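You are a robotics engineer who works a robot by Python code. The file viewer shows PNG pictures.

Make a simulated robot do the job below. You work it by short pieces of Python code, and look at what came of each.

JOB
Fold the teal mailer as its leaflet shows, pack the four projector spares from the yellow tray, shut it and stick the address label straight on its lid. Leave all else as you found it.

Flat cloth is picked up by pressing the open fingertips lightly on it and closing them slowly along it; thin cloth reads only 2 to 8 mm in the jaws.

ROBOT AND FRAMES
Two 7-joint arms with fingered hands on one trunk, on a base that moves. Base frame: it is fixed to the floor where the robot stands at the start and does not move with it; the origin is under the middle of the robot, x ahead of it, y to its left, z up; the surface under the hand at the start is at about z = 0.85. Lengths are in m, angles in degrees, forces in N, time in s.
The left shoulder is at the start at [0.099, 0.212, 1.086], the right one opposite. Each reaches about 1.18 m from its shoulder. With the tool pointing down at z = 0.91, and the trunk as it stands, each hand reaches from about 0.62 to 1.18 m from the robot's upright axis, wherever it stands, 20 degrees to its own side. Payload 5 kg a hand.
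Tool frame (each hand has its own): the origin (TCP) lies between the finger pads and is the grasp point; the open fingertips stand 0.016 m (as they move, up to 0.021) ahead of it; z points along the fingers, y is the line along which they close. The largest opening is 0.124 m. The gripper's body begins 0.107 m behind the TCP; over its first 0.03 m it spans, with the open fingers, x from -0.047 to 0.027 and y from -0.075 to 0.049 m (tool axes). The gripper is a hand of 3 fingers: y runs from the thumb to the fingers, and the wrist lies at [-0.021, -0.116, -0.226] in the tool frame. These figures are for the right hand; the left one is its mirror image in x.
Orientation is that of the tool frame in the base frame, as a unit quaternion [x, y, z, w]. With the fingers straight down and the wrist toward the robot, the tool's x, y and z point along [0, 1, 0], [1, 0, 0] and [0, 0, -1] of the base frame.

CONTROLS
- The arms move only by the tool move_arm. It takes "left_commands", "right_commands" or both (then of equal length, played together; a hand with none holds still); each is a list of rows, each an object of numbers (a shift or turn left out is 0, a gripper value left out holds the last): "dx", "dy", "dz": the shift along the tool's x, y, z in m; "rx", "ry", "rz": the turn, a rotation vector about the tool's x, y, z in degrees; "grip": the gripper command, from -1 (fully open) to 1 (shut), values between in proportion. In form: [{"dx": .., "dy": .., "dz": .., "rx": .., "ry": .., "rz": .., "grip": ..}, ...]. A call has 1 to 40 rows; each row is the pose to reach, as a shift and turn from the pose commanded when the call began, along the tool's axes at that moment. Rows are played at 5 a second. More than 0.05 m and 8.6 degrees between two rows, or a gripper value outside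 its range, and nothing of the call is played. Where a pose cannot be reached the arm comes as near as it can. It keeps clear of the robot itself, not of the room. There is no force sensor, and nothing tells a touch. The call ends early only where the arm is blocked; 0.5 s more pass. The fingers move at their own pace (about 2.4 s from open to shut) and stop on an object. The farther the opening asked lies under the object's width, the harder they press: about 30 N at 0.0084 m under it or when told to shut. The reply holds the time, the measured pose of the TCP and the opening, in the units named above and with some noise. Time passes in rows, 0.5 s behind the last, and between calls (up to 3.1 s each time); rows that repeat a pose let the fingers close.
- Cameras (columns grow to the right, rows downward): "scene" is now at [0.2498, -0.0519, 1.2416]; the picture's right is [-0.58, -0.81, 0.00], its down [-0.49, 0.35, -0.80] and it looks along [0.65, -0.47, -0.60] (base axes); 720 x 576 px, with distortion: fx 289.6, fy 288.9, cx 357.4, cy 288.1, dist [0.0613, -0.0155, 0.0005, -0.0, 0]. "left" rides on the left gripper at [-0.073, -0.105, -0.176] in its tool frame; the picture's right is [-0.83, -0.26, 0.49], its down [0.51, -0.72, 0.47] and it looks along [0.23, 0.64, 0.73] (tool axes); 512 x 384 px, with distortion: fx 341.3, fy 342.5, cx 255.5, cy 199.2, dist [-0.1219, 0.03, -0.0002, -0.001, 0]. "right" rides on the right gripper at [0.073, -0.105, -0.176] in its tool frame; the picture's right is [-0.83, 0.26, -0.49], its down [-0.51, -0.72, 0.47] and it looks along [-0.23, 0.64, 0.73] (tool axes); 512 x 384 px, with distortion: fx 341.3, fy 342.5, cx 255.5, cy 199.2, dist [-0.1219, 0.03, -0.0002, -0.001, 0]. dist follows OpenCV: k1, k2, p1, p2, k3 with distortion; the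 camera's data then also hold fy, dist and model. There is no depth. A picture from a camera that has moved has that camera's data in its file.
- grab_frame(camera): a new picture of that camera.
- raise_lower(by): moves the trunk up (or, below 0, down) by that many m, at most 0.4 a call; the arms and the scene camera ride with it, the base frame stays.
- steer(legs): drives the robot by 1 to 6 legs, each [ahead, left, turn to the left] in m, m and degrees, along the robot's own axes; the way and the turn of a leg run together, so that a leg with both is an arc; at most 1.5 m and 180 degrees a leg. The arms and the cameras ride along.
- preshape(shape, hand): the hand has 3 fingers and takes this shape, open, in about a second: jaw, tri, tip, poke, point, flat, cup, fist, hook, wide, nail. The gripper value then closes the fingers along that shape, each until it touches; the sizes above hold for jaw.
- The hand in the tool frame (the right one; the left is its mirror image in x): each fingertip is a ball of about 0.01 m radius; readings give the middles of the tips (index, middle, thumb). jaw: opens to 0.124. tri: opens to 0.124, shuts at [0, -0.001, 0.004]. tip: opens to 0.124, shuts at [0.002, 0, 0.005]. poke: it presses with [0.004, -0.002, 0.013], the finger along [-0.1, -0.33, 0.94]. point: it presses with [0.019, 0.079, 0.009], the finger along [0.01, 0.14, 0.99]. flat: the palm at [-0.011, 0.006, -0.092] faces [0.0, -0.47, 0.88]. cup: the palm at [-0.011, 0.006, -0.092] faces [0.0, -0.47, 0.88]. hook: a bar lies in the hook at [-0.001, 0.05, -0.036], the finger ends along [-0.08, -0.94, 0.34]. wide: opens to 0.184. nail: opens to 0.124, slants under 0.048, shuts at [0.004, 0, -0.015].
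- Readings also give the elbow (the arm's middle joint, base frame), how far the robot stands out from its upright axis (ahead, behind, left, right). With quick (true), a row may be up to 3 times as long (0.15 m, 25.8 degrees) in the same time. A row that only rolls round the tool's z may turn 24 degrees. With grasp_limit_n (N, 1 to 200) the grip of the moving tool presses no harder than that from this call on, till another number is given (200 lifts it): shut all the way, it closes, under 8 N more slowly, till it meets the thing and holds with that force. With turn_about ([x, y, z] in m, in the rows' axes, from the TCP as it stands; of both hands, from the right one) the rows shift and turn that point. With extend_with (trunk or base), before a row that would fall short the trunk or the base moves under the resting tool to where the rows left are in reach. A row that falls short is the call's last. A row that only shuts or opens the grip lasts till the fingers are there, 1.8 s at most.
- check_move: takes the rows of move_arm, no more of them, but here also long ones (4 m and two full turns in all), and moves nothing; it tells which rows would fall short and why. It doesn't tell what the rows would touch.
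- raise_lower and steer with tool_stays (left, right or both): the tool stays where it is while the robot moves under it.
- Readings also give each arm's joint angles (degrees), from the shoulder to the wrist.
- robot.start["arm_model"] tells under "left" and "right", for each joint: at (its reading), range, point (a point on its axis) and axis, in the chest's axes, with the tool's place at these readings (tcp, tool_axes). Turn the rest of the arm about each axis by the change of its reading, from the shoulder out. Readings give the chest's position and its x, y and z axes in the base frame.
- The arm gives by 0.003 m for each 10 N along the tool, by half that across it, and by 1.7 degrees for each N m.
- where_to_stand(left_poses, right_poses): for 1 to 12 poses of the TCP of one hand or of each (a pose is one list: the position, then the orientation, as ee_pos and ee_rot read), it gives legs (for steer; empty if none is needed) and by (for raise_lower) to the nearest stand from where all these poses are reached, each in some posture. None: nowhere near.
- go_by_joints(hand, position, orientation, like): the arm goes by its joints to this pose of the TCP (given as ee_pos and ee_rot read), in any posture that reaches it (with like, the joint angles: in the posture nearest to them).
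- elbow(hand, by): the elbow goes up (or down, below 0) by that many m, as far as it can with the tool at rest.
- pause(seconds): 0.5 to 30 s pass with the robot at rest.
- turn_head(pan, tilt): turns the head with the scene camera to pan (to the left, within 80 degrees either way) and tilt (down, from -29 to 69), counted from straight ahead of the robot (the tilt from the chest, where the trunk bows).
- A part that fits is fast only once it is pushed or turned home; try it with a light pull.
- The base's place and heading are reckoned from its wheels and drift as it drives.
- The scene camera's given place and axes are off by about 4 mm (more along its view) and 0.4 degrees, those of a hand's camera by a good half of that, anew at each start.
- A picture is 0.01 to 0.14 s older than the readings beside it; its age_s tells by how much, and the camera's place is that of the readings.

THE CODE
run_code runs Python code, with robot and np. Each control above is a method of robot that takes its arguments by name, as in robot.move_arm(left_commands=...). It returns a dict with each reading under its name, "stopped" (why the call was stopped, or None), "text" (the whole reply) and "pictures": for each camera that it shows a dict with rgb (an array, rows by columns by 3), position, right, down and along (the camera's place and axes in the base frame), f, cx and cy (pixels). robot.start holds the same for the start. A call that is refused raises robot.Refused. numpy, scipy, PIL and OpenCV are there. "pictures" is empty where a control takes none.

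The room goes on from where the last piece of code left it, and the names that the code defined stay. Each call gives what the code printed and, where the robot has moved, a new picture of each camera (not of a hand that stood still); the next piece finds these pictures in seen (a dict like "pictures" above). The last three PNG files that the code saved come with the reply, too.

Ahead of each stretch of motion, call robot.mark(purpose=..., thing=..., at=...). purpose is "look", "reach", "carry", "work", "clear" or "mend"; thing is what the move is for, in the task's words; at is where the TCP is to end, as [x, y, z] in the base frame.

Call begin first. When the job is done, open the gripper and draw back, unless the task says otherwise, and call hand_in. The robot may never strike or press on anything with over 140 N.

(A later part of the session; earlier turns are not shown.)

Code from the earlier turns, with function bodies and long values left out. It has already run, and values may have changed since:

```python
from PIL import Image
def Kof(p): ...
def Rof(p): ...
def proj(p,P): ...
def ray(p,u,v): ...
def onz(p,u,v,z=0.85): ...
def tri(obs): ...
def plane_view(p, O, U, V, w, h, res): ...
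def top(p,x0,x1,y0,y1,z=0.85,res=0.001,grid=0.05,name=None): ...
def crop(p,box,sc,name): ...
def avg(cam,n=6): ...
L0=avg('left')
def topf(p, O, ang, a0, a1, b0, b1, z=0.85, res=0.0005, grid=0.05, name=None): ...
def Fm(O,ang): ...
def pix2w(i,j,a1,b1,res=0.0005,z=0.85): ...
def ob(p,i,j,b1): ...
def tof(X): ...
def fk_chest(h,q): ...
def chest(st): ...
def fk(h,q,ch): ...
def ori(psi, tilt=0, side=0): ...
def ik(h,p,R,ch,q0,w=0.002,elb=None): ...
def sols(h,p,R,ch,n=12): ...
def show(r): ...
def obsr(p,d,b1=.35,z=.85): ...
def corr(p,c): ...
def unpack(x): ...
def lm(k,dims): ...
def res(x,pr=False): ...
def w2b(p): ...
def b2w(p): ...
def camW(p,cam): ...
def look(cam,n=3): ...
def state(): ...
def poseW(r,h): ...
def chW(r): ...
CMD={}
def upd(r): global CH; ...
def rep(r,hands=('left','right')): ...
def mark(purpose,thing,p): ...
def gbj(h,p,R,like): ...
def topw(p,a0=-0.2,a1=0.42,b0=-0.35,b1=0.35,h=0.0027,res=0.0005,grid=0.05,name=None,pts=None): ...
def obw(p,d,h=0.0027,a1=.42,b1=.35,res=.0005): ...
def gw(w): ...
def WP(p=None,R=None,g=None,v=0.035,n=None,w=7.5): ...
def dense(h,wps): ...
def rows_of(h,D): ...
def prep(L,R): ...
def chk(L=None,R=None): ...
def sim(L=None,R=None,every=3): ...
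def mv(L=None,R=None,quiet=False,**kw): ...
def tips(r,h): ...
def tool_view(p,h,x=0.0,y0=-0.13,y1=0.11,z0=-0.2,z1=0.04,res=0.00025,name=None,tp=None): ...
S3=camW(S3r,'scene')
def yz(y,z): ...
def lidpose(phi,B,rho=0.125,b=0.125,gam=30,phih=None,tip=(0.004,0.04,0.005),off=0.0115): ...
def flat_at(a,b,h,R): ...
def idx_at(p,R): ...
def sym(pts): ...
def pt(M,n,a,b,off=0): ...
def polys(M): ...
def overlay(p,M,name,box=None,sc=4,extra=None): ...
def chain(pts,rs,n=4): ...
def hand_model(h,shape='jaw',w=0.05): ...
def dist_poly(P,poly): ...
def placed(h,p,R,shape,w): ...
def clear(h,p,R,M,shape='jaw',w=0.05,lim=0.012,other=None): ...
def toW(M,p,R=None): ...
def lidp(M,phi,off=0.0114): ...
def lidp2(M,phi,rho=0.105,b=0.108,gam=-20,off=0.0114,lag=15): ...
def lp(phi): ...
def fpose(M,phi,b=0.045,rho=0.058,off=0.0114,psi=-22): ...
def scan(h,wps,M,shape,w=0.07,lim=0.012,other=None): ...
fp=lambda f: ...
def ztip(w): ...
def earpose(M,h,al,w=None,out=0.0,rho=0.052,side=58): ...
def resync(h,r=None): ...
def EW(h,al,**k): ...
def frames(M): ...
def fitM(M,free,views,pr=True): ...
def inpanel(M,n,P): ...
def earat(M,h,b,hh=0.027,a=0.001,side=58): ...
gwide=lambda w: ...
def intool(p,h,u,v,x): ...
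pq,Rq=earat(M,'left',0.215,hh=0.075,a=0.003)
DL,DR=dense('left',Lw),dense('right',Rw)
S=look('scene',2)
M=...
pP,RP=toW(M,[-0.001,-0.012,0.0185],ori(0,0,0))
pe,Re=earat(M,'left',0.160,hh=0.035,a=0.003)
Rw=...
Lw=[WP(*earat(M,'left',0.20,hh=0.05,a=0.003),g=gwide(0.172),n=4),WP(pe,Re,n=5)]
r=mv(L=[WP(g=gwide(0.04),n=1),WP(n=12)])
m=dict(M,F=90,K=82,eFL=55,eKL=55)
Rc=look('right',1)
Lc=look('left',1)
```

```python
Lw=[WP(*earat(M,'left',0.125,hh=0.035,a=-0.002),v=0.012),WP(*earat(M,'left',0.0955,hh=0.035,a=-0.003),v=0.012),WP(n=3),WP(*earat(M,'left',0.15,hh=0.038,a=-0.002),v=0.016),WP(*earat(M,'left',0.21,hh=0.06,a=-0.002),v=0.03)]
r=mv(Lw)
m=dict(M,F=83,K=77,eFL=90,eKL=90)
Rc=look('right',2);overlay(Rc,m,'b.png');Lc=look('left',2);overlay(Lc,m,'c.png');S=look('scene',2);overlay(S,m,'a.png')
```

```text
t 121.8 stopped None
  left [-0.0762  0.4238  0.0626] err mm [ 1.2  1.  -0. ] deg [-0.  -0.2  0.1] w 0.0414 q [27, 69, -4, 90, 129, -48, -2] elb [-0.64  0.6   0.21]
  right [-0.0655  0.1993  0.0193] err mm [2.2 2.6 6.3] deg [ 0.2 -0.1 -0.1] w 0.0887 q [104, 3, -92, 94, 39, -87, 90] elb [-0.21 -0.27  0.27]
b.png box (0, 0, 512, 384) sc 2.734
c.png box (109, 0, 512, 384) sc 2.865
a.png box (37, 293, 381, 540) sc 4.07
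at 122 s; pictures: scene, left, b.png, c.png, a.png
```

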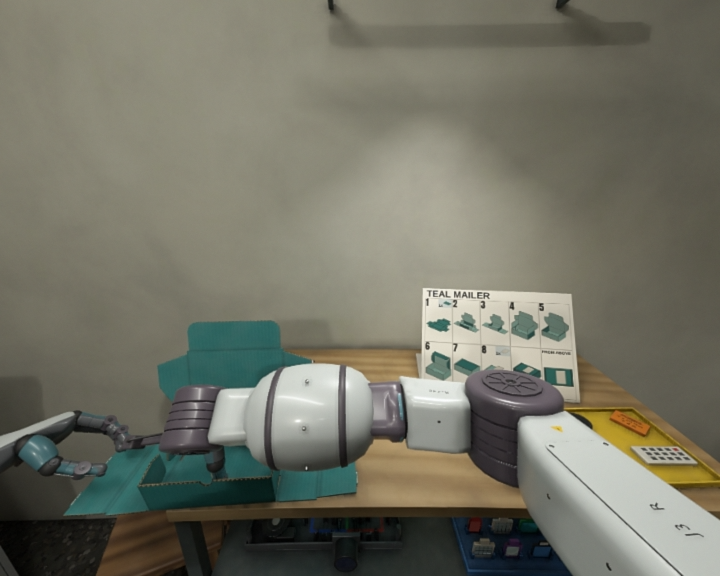

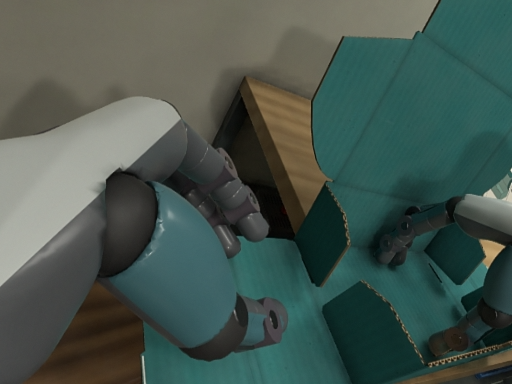

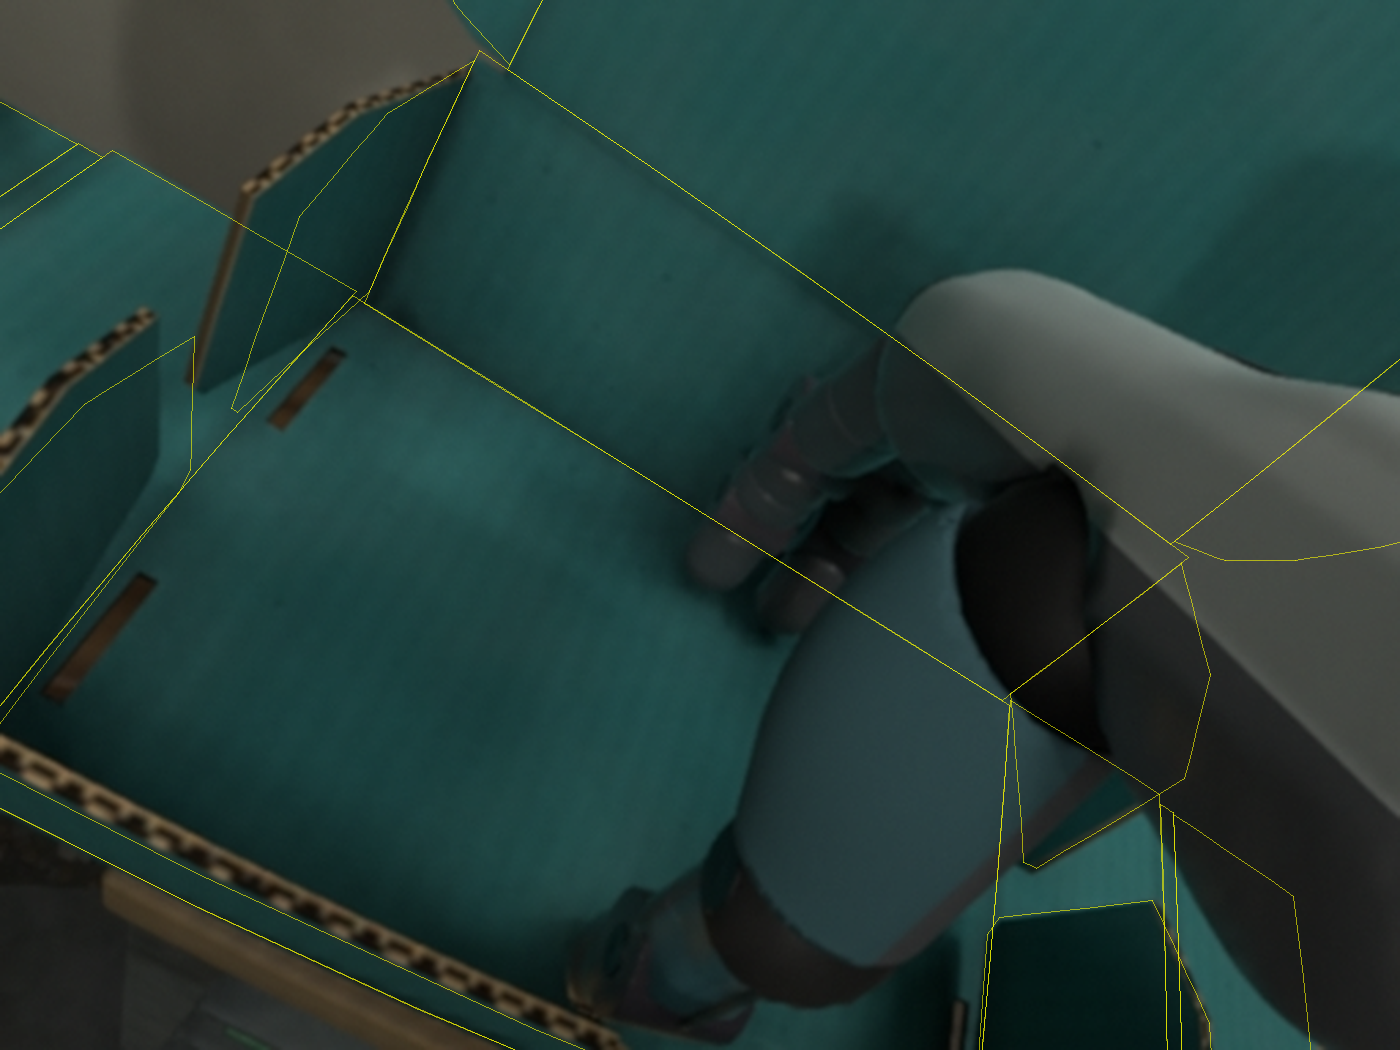

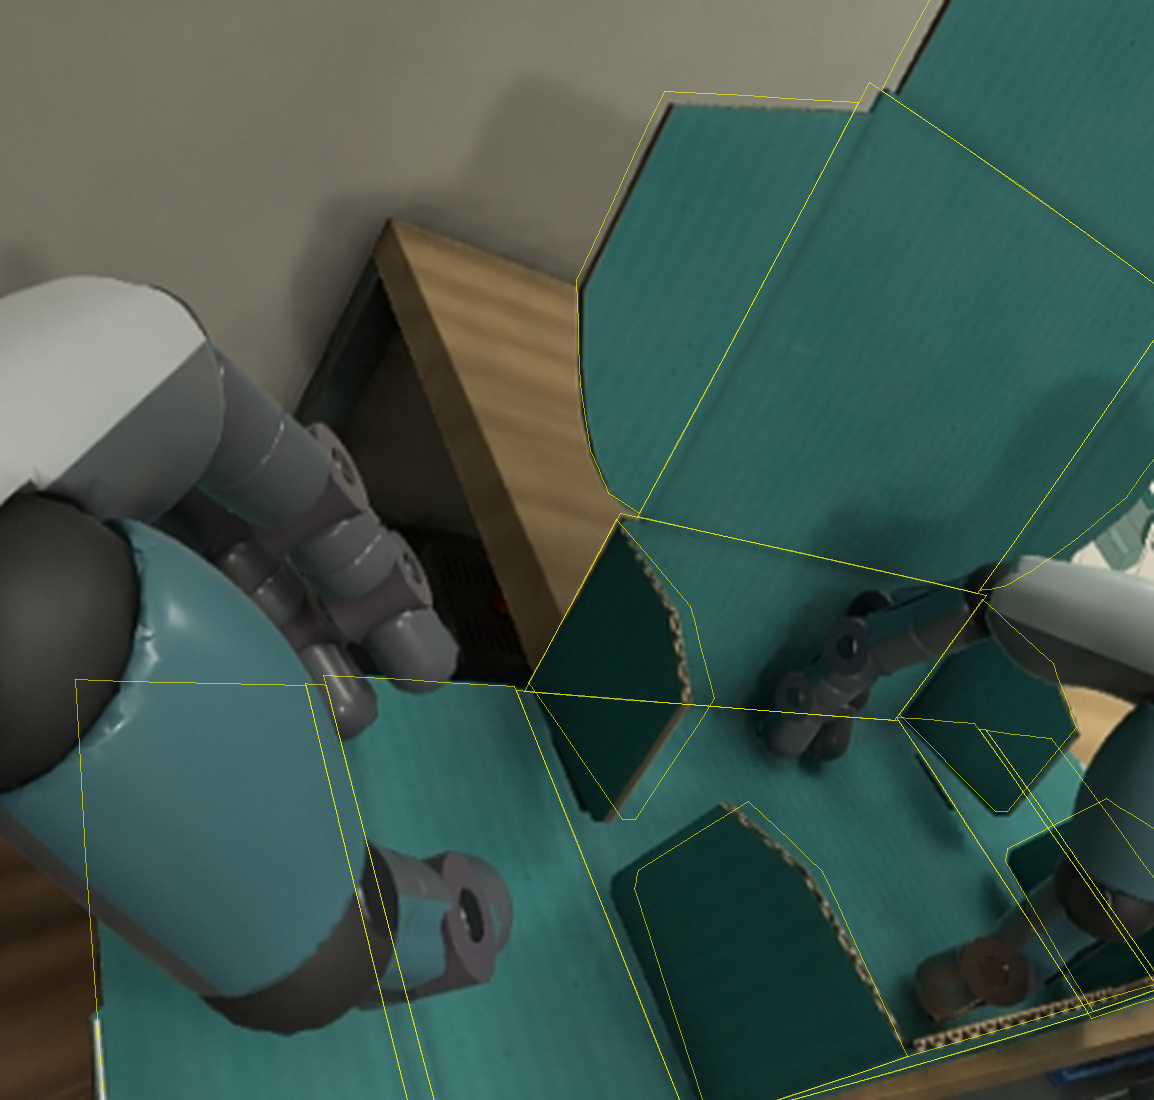

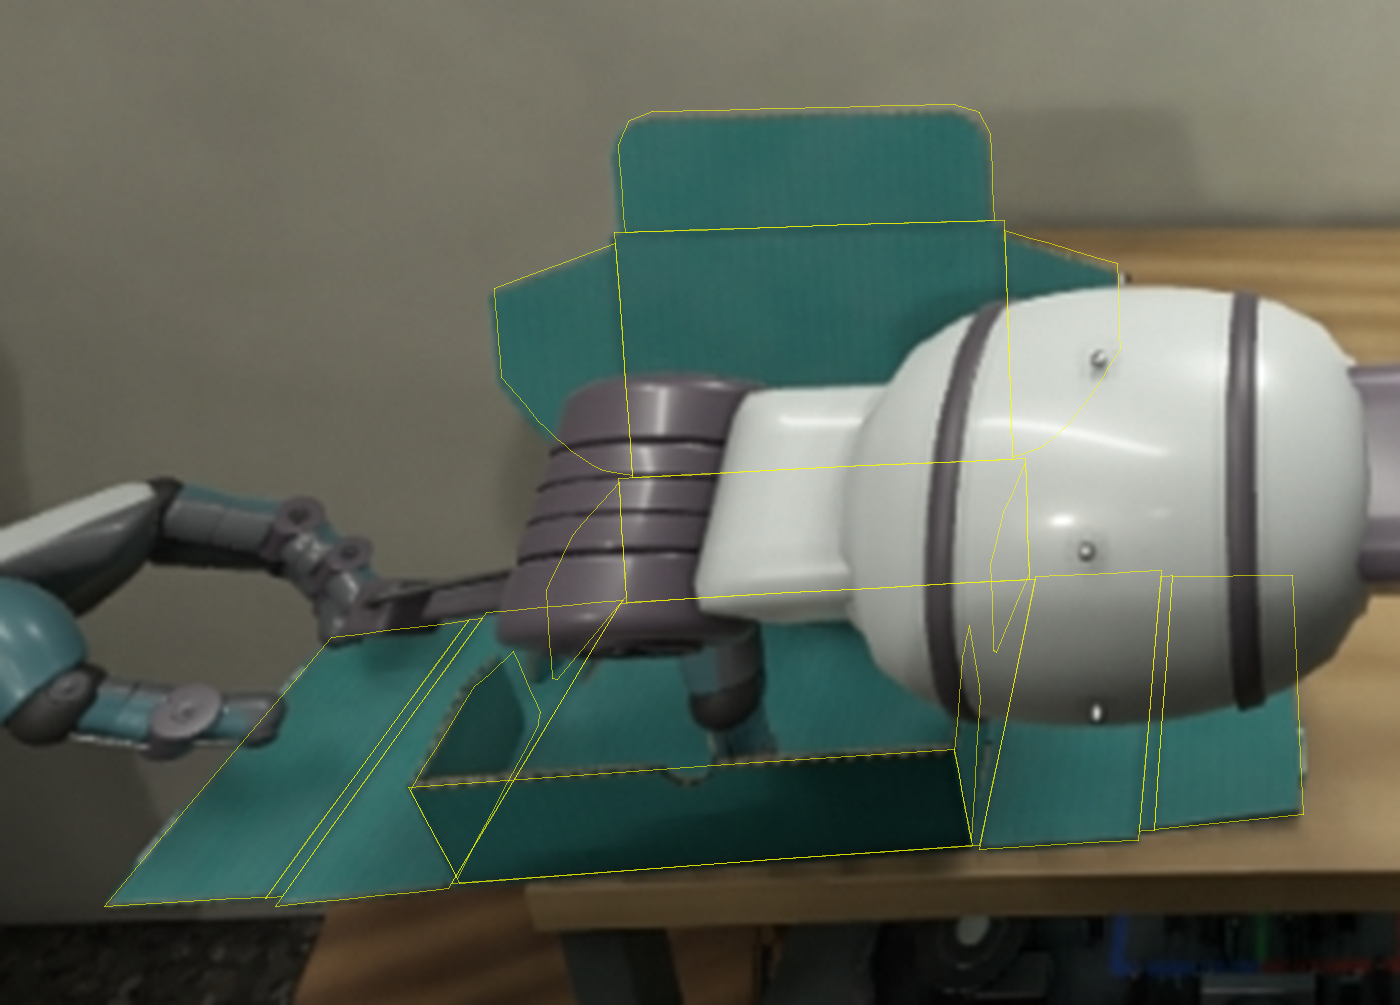

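```python
M.update(F=84,K=78,eFL=81,eKL=80,lid=0.3)
def sideM(M,sd,S_,beta): return dict(M,**{'S'+sd:S_,'T'+sd:beta/2,'I'+sd:beta/2})
def sidepose(M,h,S_,beta,d,th,w=0.045,off=0.0114,psi=None,a=0.0):
    sd,sg=('L',1) if h=='left' else('R',-1)
    c=pt(sideM(M,sd,S_,beta),'I'+sd,a,sg*(0.197+d),-off)
    R=toW(M,[0,0,0],ori(-sg*90 if psi is None else psi,th))[1]
    return c-R@[sg*0.0035,w/2+0.01,0.005],R
KEY=[(0,0,.052,72),(10,6,.052,70),(20,12,.052,68),(32,16,.052,65),(44,18,.051,62),(56,20,.05,58),(68,20,.05,55),(80,20,.049,52),(90,22,.048,50),(90,40,.047,45),(90,58,.045,39),(90,75,.043,34),(90,90,.04,29),(90,105,.04,26),(90,120,.04,25)]
pP2,RP2=toW(M,[-0.002,-0.022,0.0185],ori(0,0,0))
oth=placed('right',pP2,RP2,'jaw',0.07)
for k in KEY:
    p,R=sidepose(M,'left',*k);m=sideM(dict(M,eFL=max(81,k[0]),eKL=max(80,k[0])),'L',k[0],k[1])
    print(k,inpanel(M,'base',p+R@[0,-0.0325,0.004]),clear('left',p,R,m,'jaw',0.045,other=oth),[c for c in clear('right',pP2,RP2,m,'jaw',0.07,lim=0.015) if c[1] not in('base','table','F','K')])
p0,R0_w=sidepose(M,'left',*KEY[0])
Lw=[WP(p0+[0,0.035,0.075],R0_w,g=gwide(0.045),w=8.4),WP(p0+[0,0.055,0.03]),WP(p0+[0,0.05,-0.022],v=0.03),WP(p0+[0,0,-0.018],v=0.03)]
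scan('left',Lw,M,'jaw',0.045)
Lf=[WP(*sidepose(M,'left',*k)) for k in KEY]
sim(Lw+Lf);chk(Lw+Lf)
```

```text
(0, 0, 0.052, 72) [-0.0035  0.27   -0.0729] [('index', 'IL', -11), ('middle', 'IL', -11)] []
(10, 6, 0.052, 70) [-0.0035  0.272  -0.043 ] [('index', 'IL', -9), ('middle', 'IL', -11)] []
(20, 12, 0.052, 68) [-0.0035  0.2673 -0.0138] [('index', 'IL', -5), ('middle', 'IL', -9)] []
(32, 16, 0.052, 65) [-0.0035  0.2558  0.016 ] [('index', 'IL', -1), ('middle', 'IL', -4)] []
(44, 18, 0.051, 62) [-0.0035  0.239   0.0394] [('index', 'IL', 0), ('middle', 'IL', 0)] []
(56, 20, 0.05, 58) [-0.0035  0.2189  0.0585] [('index', 'IL', 0), ('middle', 'IL', 0)] []
(68, 20, 0.05, 55) [-0.0035  0.1967  0.0719] [('index', 'IL', 0), ('middle', 'IL', 0)] []
(80, 20, 0.049, 52) [-0.0035  0.1728  0.079 ] [('index', 'IL', 0), ('middle', 'IL', 0)] []
(90, 22, 0.048, 50) [-0.0035  0.1503  0.08  ] [('index', 'IL', 0), ('middle', 'IL', 0)] []
(90, 40, 0.047, 45) [-0.0035  0.1393  0.0782] [('index', 'IL', 0), ('middle', 'IL', 0), ('thumb', 'SL', 12), ('thumb', 'TL', 12)] []
(90, 58, 0.045, 39) [-0.0035  0.1321  0.073 ] [('index', 'IL', 0), ('middle', 'IL', 0), ('thumb', 'eFL', 11), ('thumb', 'SL', 4), ('thumb', 'TL', 4), ('thumb', 'IL', 9)] []
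(90, 75, 0.043, 34) [-0.0035  0.1281  0.0657] [('index', 'IL', 0), ('middle', 'IL', 0), ('thumb', 'eFL', 5), ('thumb', 'SL', 0), ('thumb', 'TL', 3), ('thumb', 'IL', 9)] []
(90, 90, 0.04, 29) [-0.0035  0.1289  0.0592] [('index', 'IL', 0), ('middle', 'IL', 0), ('thumb', 'eFL', 6), ('thumb', 'SL', 1), ('thumb', 'TL', 8)] []
(90, 105, 0.04, 26) [-0.0035  0.1282  0.0508] [('index', 'IL', 0), ('middle', 'IL', 0), ('thumb', 'eFL', 5), ('thumb', 'eKL', 11), ('thumb', 'SL', 0)] []
(90, 120, 0.04, 25) [-0.0035  0.1294  0.0403] [('index', 'IL', 0), ('middle', 'IL', 0), ('thumb', 'eFL', 6), ('thumb', 'eKL', 10), ('thumb', 'SL', 2)] []
left 15 [('index', 'IL', 12), ('middle', 'IL', 9)]
left 16 [('index', 'IL', -5), ('middle', 'IL', -10)]
left 0 [-0.078  0.43   0.06 ] [ 28.  64.  -0.  86. 131. -53. -13.] e 0.0 0.0 elb [-0.64  0.58  0.17] wr [-0.2   0.64  0.14]
left 3 [-0.079  0.454  0.053] [ 36.  53.   5.  72. 137. -71. -41.] e 0.0 0.0 elb [-0.6   0.53  0.1 ] wr [-0.18  0.68  0.08]
left 6 [-0.079  0.477  0.045] [ 50.  46.   4.  52. 139. -95. -64.] e 0.0 0.0 elb [-0.52  0.49  0.09] wr [-0.14  0.72  0.03]
left 9 [-0.08   0.5    0.038] [  70.   50.  -35.   28.  164. -115.  -95.] e 5.5 2.4 elb [-0.44  0.5   0.16] wr [-0.1   0.75  0.01]
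left 10 [-0.081  0.507  0.036] [  69.   51.  -34.   31.  164. -115. -101.] e 15.1 7.0 elb [-0.45  0.51  0.16] wr [-0.11  0.75  0.01]
left 11 [-0.081  0.517  0.013] [  69.   51.  -36.   28.  164. -115. -103.] e 20.2 9.2 elb [-0.45  0.51  0.16] wr [-0.12  0.75 -0.  ]
left 12 [-0.081  0.527 -0.009] [  69.   51.  -38.   25.  164. -115. -106.] e 25.7 11.3 elb [-0.44  0.5   0.16] wr [-0.13  0.76 -0.02]
left 13 [-0.081  0.525 -0.035] [  69.   49.  -41.   23.  164. -115. -109.] e 29.2 12.4 elb [-0.44  0.5   0.15] wr [-0.13  0.75 -0.04]
left 14 [-0.081  0.522 -0.061] [  69.   48.  -43.   21.  164. -115. -111.] e 33.1 13.6 elb [-0.43  0.49  0.14] wr [-0.14  0.75 -0.06]
left 15 [-0.081  0.497 -0.059] [  69.   48.  -42.   23.  164. -115. -111.] e 26.4 11.2 elb [-0.43  0.48  0.14] wr [-0.13  0.73 -0.06]
left 16 [-0.081  0.472 -0.057] [  68.   47.  -42.   25.  164. -115. -111.] e 20.1 8.8 elb [-0.43  0.48  0.13] wr [-0.11  0.71 -0.07]
left 17 [-0.081  0.472 -0.039] [  68.   47.  -40.   26.  164. -115. -109.] e 17.3 7.8 elb [-0.43  0.48  0.14] wr [-0.11  0.71 -0.05]
left 18 [-0.081  0.473 -0.01 ] [  69.   49.  -41.   29.  164. -115. -107.] e 11.8 5.5 elb [-0.44  0.49  0.15] wr [-0.1   0.72 -0.02]
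left 19 [-0.081  0.467  0.019] [  71.   50.  -41.   32.  164. -115. -104.] e 5.8 2.8 elb [-0.44  0.5   0.16] wr [-0.08  0.72  0.  ]
left 21 [-0.079  0.436  0.071] [  69.   56.  -41.   48.  164. -106. -101.] e 0.0 0.0 elb [-0.47  0.53  0.18] wr [-0.07  0.69  0.08]
left 24 [-0.077  0.364  0.108] [ 68.  63. -42.  68. 159. -90. -96.] e 0.0 0.0 elb [-0.5   0.56  0.21] wr [-0.06  0.61  0.16]
left 27 [-0.075  0.318  0.098] [ 71.  65. -45.  79. 149. -80. -91.] e 0.0 0.0 elb [-0.5   0.57  0.23] wr [-0.06  0.55  0.2 ]
left 30 [-0.074  0.309  0.07 ] [ 74.  66. -49.  84. 136. -76. -85.] e 0.0 0.0 elb [-0.5   0.57  0.25] wr [-0.06  0.51  0.22]
left 31 [-0.075  0.31   0.059] [ 74.  66. -50.  84. 135. -76. -85.] e 0.0 0.0 elb [-0.5   0.57  0.24] wr [-0.06  0.51  0.21]
32 rows: left hand would fall short: row 10, 11, 12, 13, 14, 15, 16, 17, 18, 19, 20 (row 10: joint 6 at its end (1 is at the shoulder); short by 0.005 m and 5.0 degrees; another posture of the arm reaches the last pose; with extend_with the robot looks for a place from which the rows are in reach)
left fingertips at the last pose, as now bent (base frame): [[0.745, 0.106, 0.917], [0.767, 0.1, 0.917], [0.769, 0.158, 0.893]]
at 122 s; pictures: scene
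```

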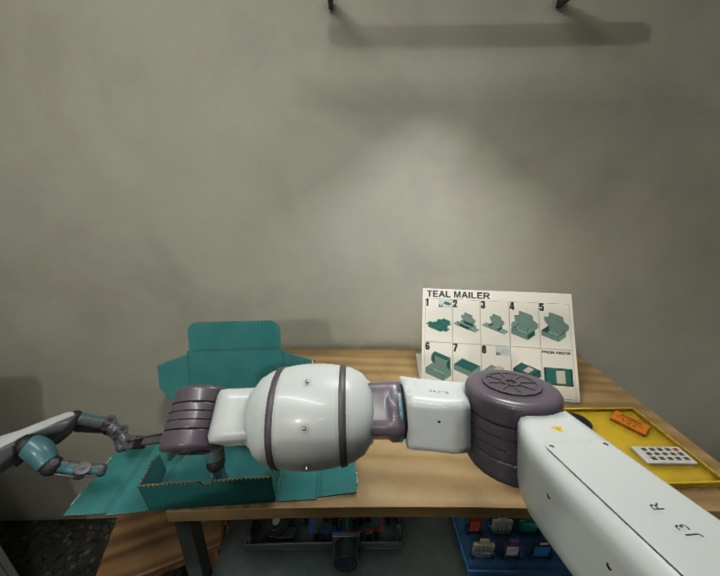

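```python
KEY=[(0,0,.052,72,-45,-.03),(10,6,.052,70,-48,-.028),(20,12,.052,68,-52,-.025),(32,16,.052,65,-58,-.02),(44,18,.051,62,-64,-.015),(56,20,.05,58,-70,-.01),(68,20,.05,55,-76,-.005),(80,20,.049,52,-82,0),(90,22,.048,50,-88,0),(90,40,.047,45,-90,0),(90,58,.045,39,-90,0),(90,75,.043,34,-90,0),(90,90,.04,29,-90,0),(90,105,.04,26,-90,0),(90,120,.04,25,-90,0)]
def SP(h,k,M_=None,**kw):
    sg=1 if h=='left' else -1
    return sidepose(M_ or M,h,*k[:4],psi=sg*k[4],a=k[5],**kw)
for k in KEY[:9]:
    p,R=SP('left',k);m=sideM(M,'L',k[0],k[1]);print(k,clear('left',p,R,m,'jaw',0.045,other=oth))
p0,R0_w=SP('left',KEY[0])
Lw=[WP(p0+[-0.02,0.03,0.07],R0_w,g=gwide(0.045),w=8.4),WP(p0+[-0.035,0.045,0.03]),WP(p0+[-0.035,0.045,-0.026],v=0.03),WP(p0+[0,0,-0.022],v=0.03)]
scan('left',Lw,M,'jaw',0.045)
Lf=[WP(*SP('left',k)) for k in KEY]
sim(Lw+Lf);chk(Lw+Lf)
```

```text
(0, 0, 0.052, 72, -45, -0.03) [('index', 'IL', -11), ('middle', 'IL', -11)]
(10, 6, 0.052, 70, -48, -0.028) [('index', 'IL', -11), ('middle', 'IL', -9)]
(20, 12, 0.052, 68, -52, -0.025) [('index', 'IL', -11), ('middle', 'IL', -4)]
(32, 16, 0.052, 65, -58, -0.02) [('index', 'IL', -8), ('middle', 'IL', 0)]
(44, 18, 0.051, 62, -64, -0.015) [('index', 'IL', -5), ('middle', 'IL', 4)]
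(56, 20, 0.05, 58, -70, -0.01) [('index', 'IL', -4), ('middle', 'IL', 4)]
(68, 20, 0.05, 55, -76, -0.005) [('index', 'IL', -3), ('middle', 'IL', 3)]
(80, 20, 0.049, 52, -82, 0) [('index', 'IL', -2), ('middle', 'IL', 2)]
(90, 22, 0.048, 50, -88, 0) [('index', 'IL', 0), ('middle', 'IL', 0)]
left 5 [('thumb', 'IL', 11)]
left 6 [('thumb', 'IL', 5)]
left 7 [('thumb', 'IL', 3)]
left 8 [('thumb', 'IL', 6)]
left 12 [('index', 'IL', 8)]
left 14 [('index', 'IL', 4)]
left 15 [('index', 'IL', -11), ('middle', 'IL', -5)]
left 0 [-0.084  0.43   0.059] [ 22.  66.   4.  91. 129. -47. -11.] e 0.0 0.0 elb [-0.66  0.59  0.19] wr [-0.22  0.62  0.15]
left 3 [-0.102  0.451  0.05 ] [ 16.  52.  18.  91. 129. -49. -37.] e 0.0 0.0 elb [-0.7   0.53  0.1 ] wr [-0.27  0.64  0.1 ]
left 6 [-0.121  0.473  0.04 ] [ 19.  40.  27.  87. 132. -60. -64.] e 0.0 0.0 elb [-0.7   0.47  0.02] wr [-0.3   0.66  0.05]
left 9 [-0.14   0.494  0.031] [ 25.  32.  33.  79. 137. -76. -90.] e 0.0 0.0 elb [-0.67  0.42 -0.02] wr [-0.31  0.68 -0.01]
left 12 [-0.155  0.509 -0.037] [ 26.  31.  33.  70. 137. -82. -96.] e 0.0 0.0 elb [-0.66  0.41 -0.02] wr [-0.32  0.69 -0.08]
left 15 [-0.12   0.464 -0.061] [ 28.  28.  29.  70. 134. -80. -99.] e 0.0 0.0 elb [-0.64  0.39 -0.03] wr [-0.29  0.65 -0.1 ]
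left 18 [-0.115  0.46   0.019] [ 29.  34.  27.  76. 134. -79. -89.] e 0.0 0.0 elb [-0.64  0.43 -0.01] wr [-0.26  0.67 -0.  ]
left 21 [-0.095  0.41   0.09 ] [ 39.  43.  15.  77. 132. -87. -79.] e 0.0 0.0 elb [-0.58  0.48  0.05] wr [-0.17  0.65  0.11]
left 24 [-0.077  0.341  0.109] [ 53.  43.   1.  74. 128. -98. -76.] e 0.0 0.0 elb [-0.49  0.48  0.08] wr [-0.07  0.59  0.17]
left 27 [-0.075  0.312  0.089] [ 56.  46.  -5.  81. 117. -96. -73.] e 0.0 0.0 elb [-0.49  0.49  0.1 ] wr [-0.06  0.53  0.21]
left 30 [-0.075  0.31   0.059] [ 56.  47.  -9.  84. 111. -95. -73.] e 0.0 0.0 elb [-0.49  0.5   0.11] wr [-0.06  0.51  0.21]
31 rows: every row is in reach
left fingertips at the last pose, as now bent (base frame): [[0.745, 0.106, 0.917], [0.767, 0.1, 0.917], [0.769, 0.158, 0.893]]
at 122 s; pictures: scene
```

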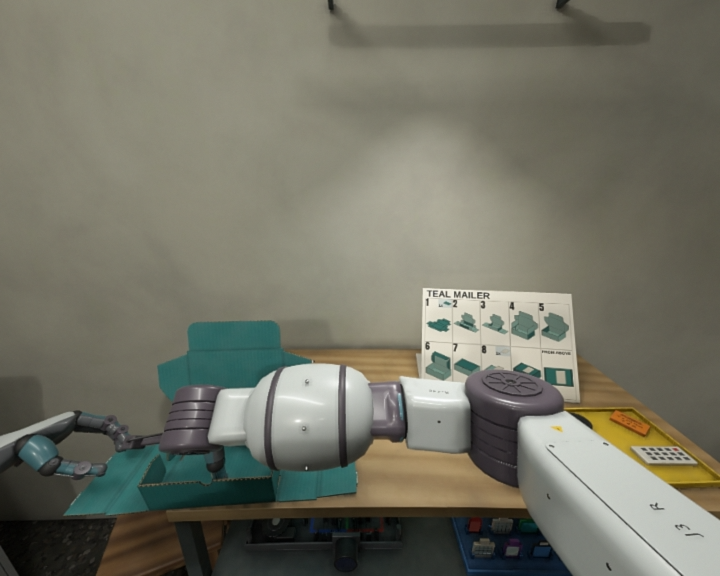

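```python
L0w=camW(L0,'left')
crop(S3,(0,440,200,576),6,'a.png');crop(L0w,(0,270,260,384),5,'b.png')
print(onz(S3,22,572,-0.85),onz(S3,22,572,0),onz(L0w,190,365,-0.85),onz(L0w,190,365,0),onz(L0w,70,332,-0.85),onz(L0w,70,332,0))
```

```text
[ 0.2078  1.2135 -0.85  ] [-0.2311  0.4569  0.    ] [ 0.1084  1.1122 -0.85  ] [0.0112 0.4102 0.    ] [ 0.2902  2.0563 -0.85  ] [0.0684 0.7071 0.    ]
at 122 s; pictures: a.png, b.png
```

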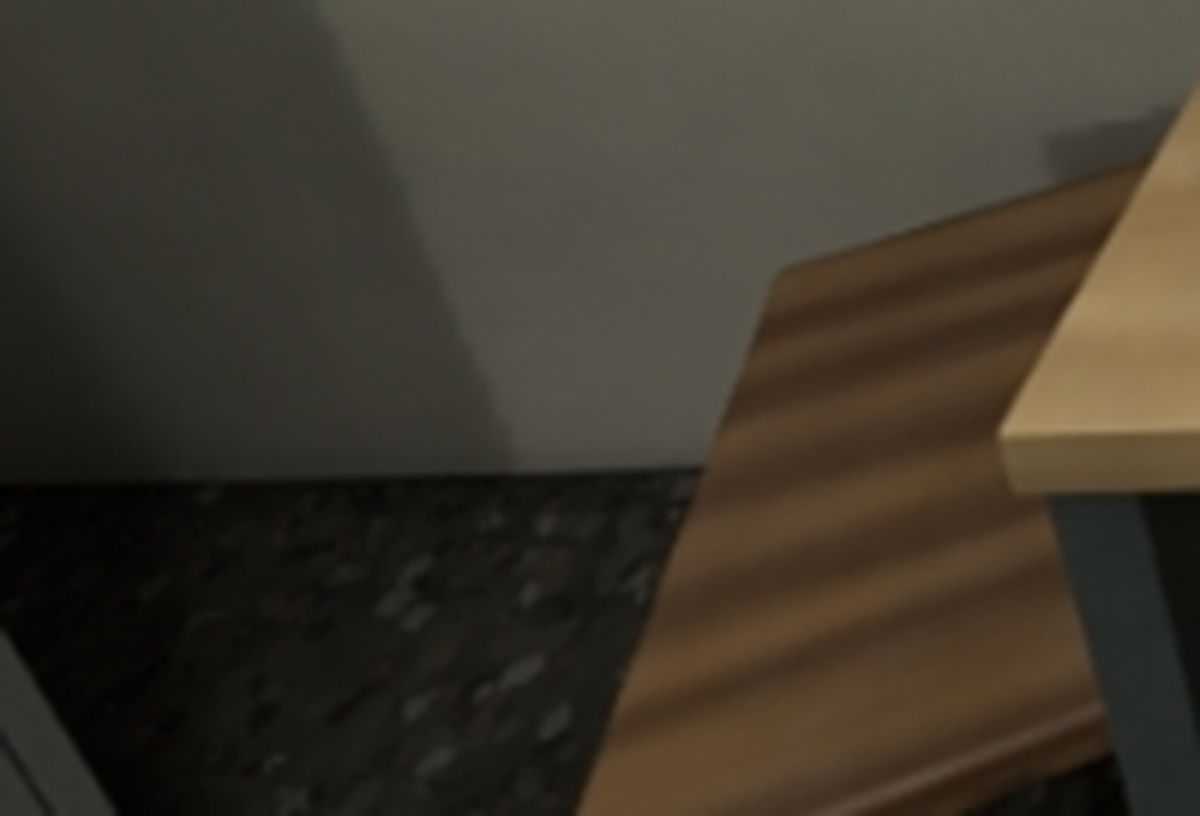

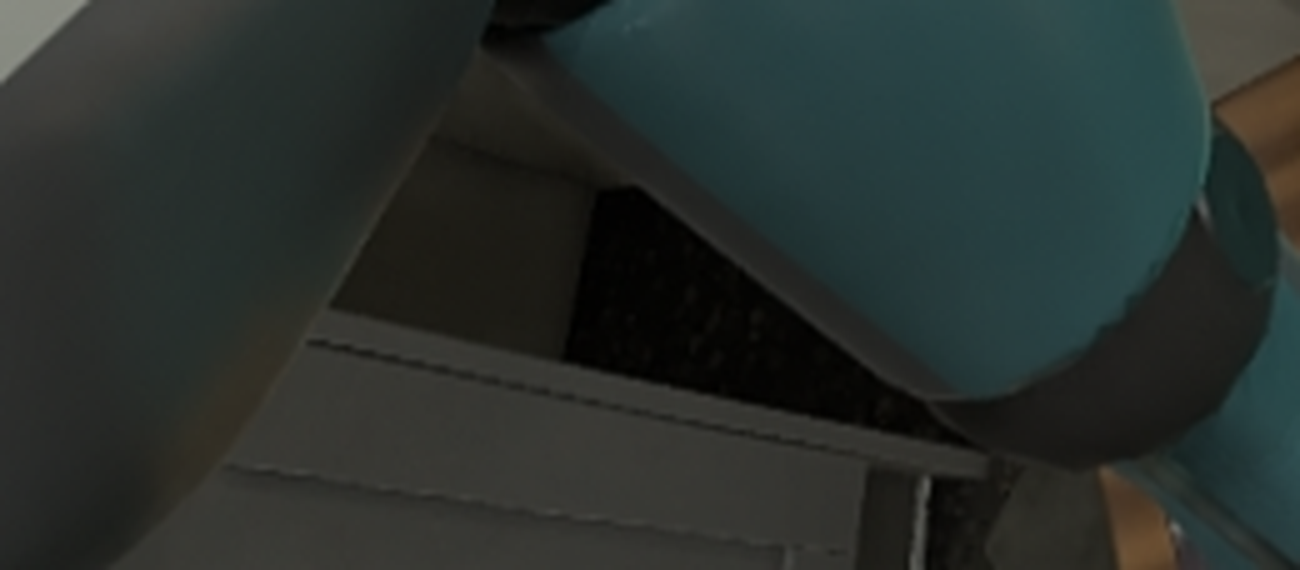

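```python
Lw=[WP(p0+[-0.02,0.03,0.082],R0_w,g=gwide(0.045),w=8.4),WP(p0+[-0.04,0.05,0.03]),WP(p0+[-0.04,0.05,-0.03],v=0.03),WP(p0+[0,0,-0.028],v=0.035)]
Rw=[WP(pP+[0,0,0.007],n=2),WP(pP2+[0,0,0.007],g=gwide(0.068),n=2),WP(n=3),WP(pP2+[0,0,-0.006],n=2)]
mark('reach','left side wall of the mailer',p0)
r=mv(Lw,Rw);print(tips(r,'left'),r['left_fingertips'])
mark('work','raise the left side wall',SP('left',KEY[8])[0])
r=mv(Lf[:9]);print(inpanel(M,'base',tips(r,'left')))
m=sideM(dict(M,eFL=90,eKL=90),'L',90,22)
Rc=look('right',2);overlay(Rc,m,'b.png');Lc=look('left',2);overlay(Lc,m,'c.png');S=look('scene',2);overlay(S,m,'a.png')
```

```text
t 125.5 stopped None
  left [-0.1195  0.4631 -0.0678] err mm [ 0.4 -0.8 -0.4] deg [-0.   0.2 -0.4] w 0.0445 q [29, 28, 29, 69, 134, -80, -99] elb [-0.63  0.39 -0.03]
  right [-0.068   0.1896  0.0187] err mm [0.3 2.9 6.2] deg [ 0.2  0.  -0.1] w 0.0682 q [104, 5, -92, 95, 39, -87, 90] elb [-0.21 -0.28  0.26]
[[-0.1142  0.4476 -0.0393]
 [-0.099   0.4642 -0.0393]
 [-0.1242  0.4679 -0.0993]] [[-0.0078, 0.0316, 0.0049], [0.0147, 0.0315, 0.0046], [0.0003, -0.032, 0.0034]]
t 127.8 stopped None
  left [-0.0776  0.3409  0.1088] err mm [-1.1  0.  -0.1] deg [-0.  -0.3  0. ] w 0.0443 q [53, 44, 1, 74, 128, -98, -76] elb [-0.49  0.48  0.09]
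  right [-0.0679  0.1896  0.0191] err mm [0.4 2.9 6.6] deg [-0.1  0.1  0.2] w 0.0681 q [104, 4, -92, 95, 39, -87, 90] elb [-0.21 -0.28  0.27]
[[-0.0125  0.1081  0.1284]
 [ 0.0104  0.1083  0.1285]
 [-0.0063  0.1513  0.08  ]]
b.png box (0, 0, 512, 384) sc 2.734
c.png box (4, 128, 461, 384) sc 3.063
a.png box (112, 293, 381, 535) sc 4.545
at 128 s; pictures: scene, right, left, b.png, c.png, a.png
```

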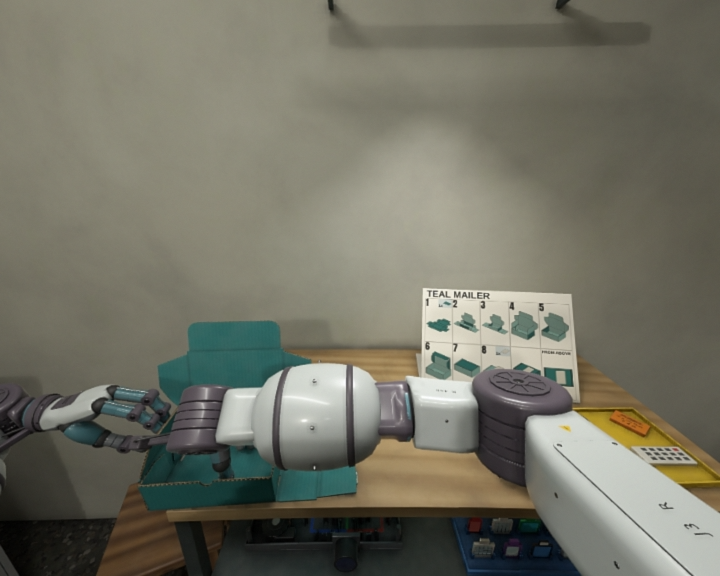

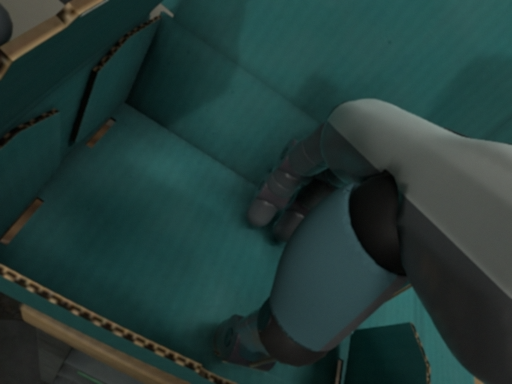

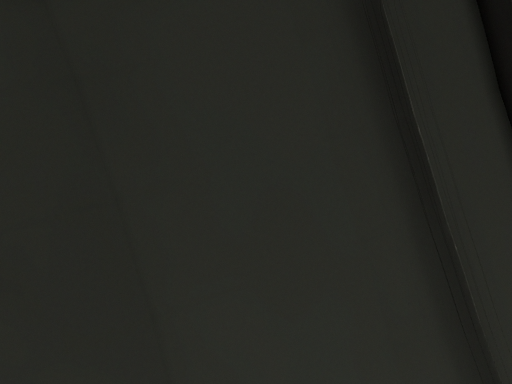

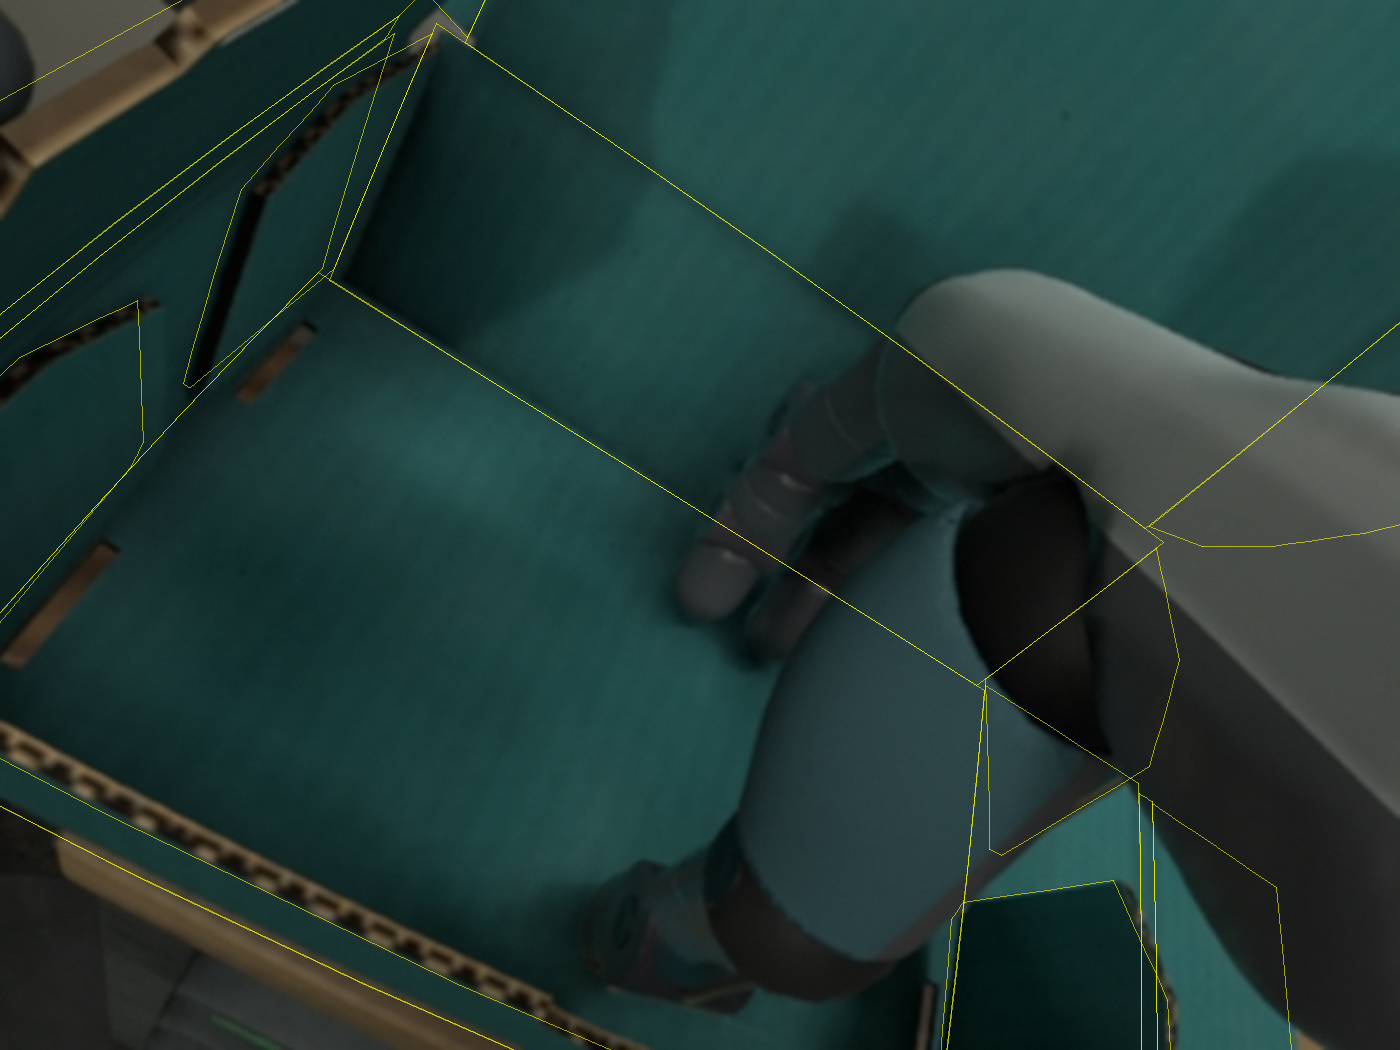

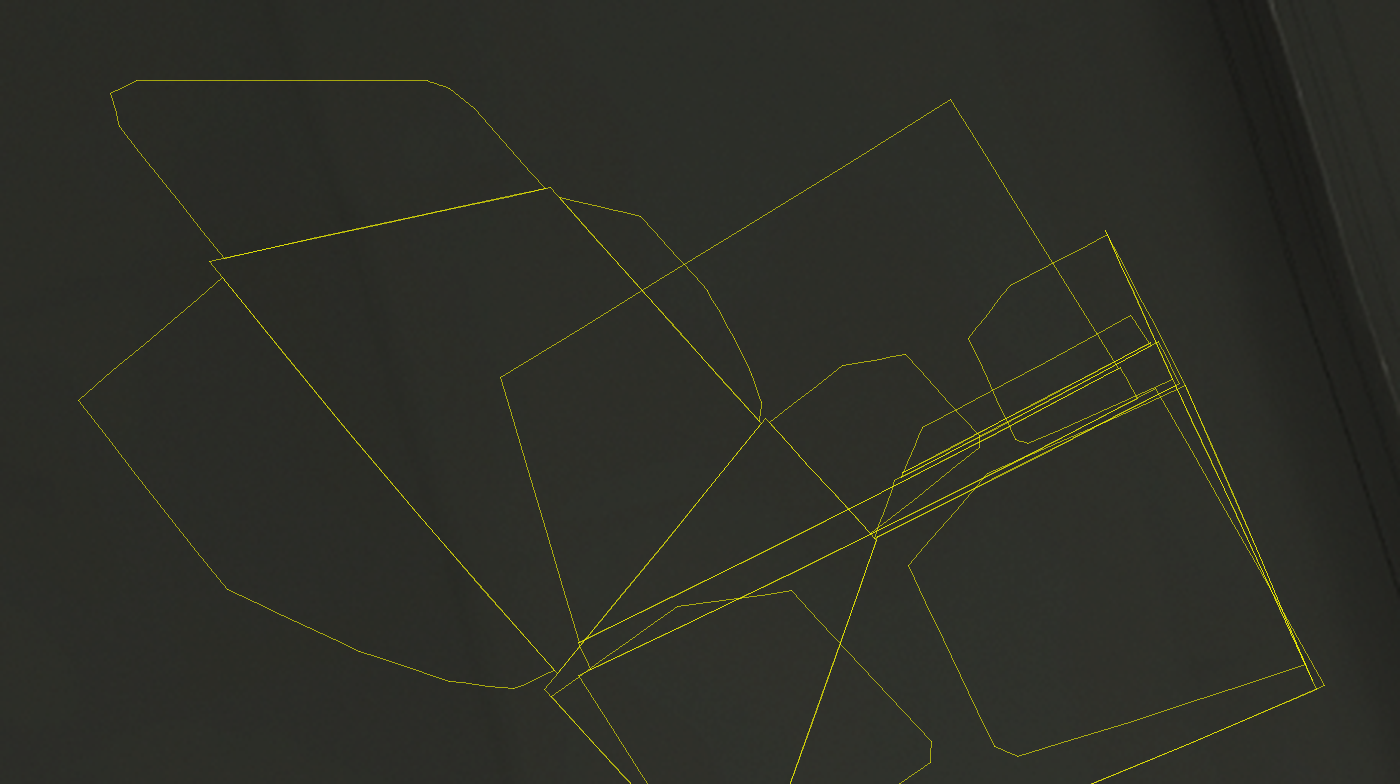

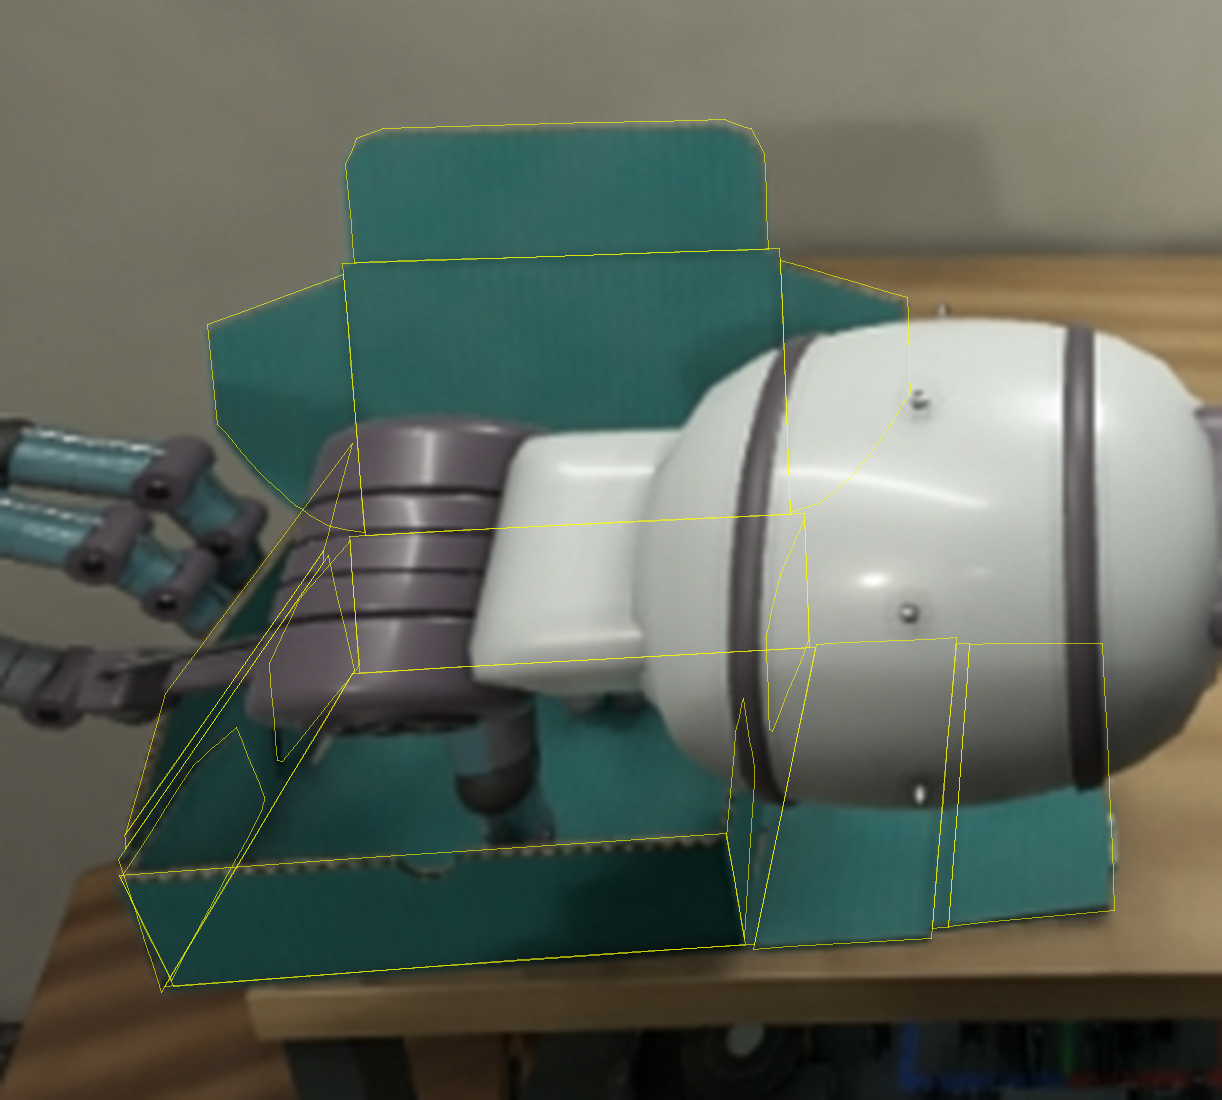

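```python
Mn=sideM(M,'L',90,22);Mn.update(eFL=90,eKL=90)
S=look('scene');Rr=look('right')
overlay(S,Mn,'s.png');overlay(Rr,Mn,'r.png',box=(0,0,512,384),sc=2.5)
Image.fromarray(S['rgb']).resize((1440,1152),Image.LANCZOS).save('sfull.png')
for k in KEY[8:]:
    p,R=SP('left',k);print(k,p.round(4),clear('left',p,R,sideM(dict(M,eFL=90,eKL=90),'L',k[0],k[1]),'wide',0.045,0.006,placed('right',*CMD['right'],'wide',0.068)))
print(len(Lf))
```

```text
s.png box (112, 293, 381, 535) sc 4.545
r.png box (0, 0, 512, 384) sc 2.5
(90, 22, 0.048, 50, -88, 0) [-0.0765  0.3409  0.1089] [('index', 'IL', 0), ('middle', 'IL', 0)]
(90, 40, 0.047, 45, -90, 0) [-0.0752  0.3277  0.1054] [('index', 'IL', 0), ('middle', 'IL', 0)]
(90, 58, 0.045, 39, -90, 0) [-0.0748  0.318   0.098 ] [('index', 'IL', 0), ('middle', 'IL', 0), ('thumb', 'SL', 4), ('thumb', 'TL', 4)]
(90, 75, 0.043, 34, -90, 0) [-0.0746  0.312   0.0886] [('index', 'IL', 0), ('middle', 'IL', 0), ('thumb', 'eFL', 5), ('thumb', 'SL', 0), ('thumb', 'TL', 3)]
(90, 90, 0.04, 29, -90, 0) [-0.0745  0.311   0.0799] [('index', 'IL', 0), ('middle', 'IL', 0), ('thumb', 'eFL', 6), ('thumb', 'SL', 1)]
(90, 105, 0.04, 26, -90, 0) [-0.0745  0.3094  0.0701] [('index', 'IL', 0), ('middle', 'IL', 0), ('thumb', 'eFL', 5), ('thumb', 'SL', 0)]
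(90, 120, 0.04, 25, -90, 0) [-0.0745  0.3103  0.0591] [('index', 'IL', 0), ('middle', 'IL', 0), ('thumb', 'eFL', 6), ('thumb', 'SL', 2)]
15
at 128 s; pictures: s.png, r.png, sfull.png
```

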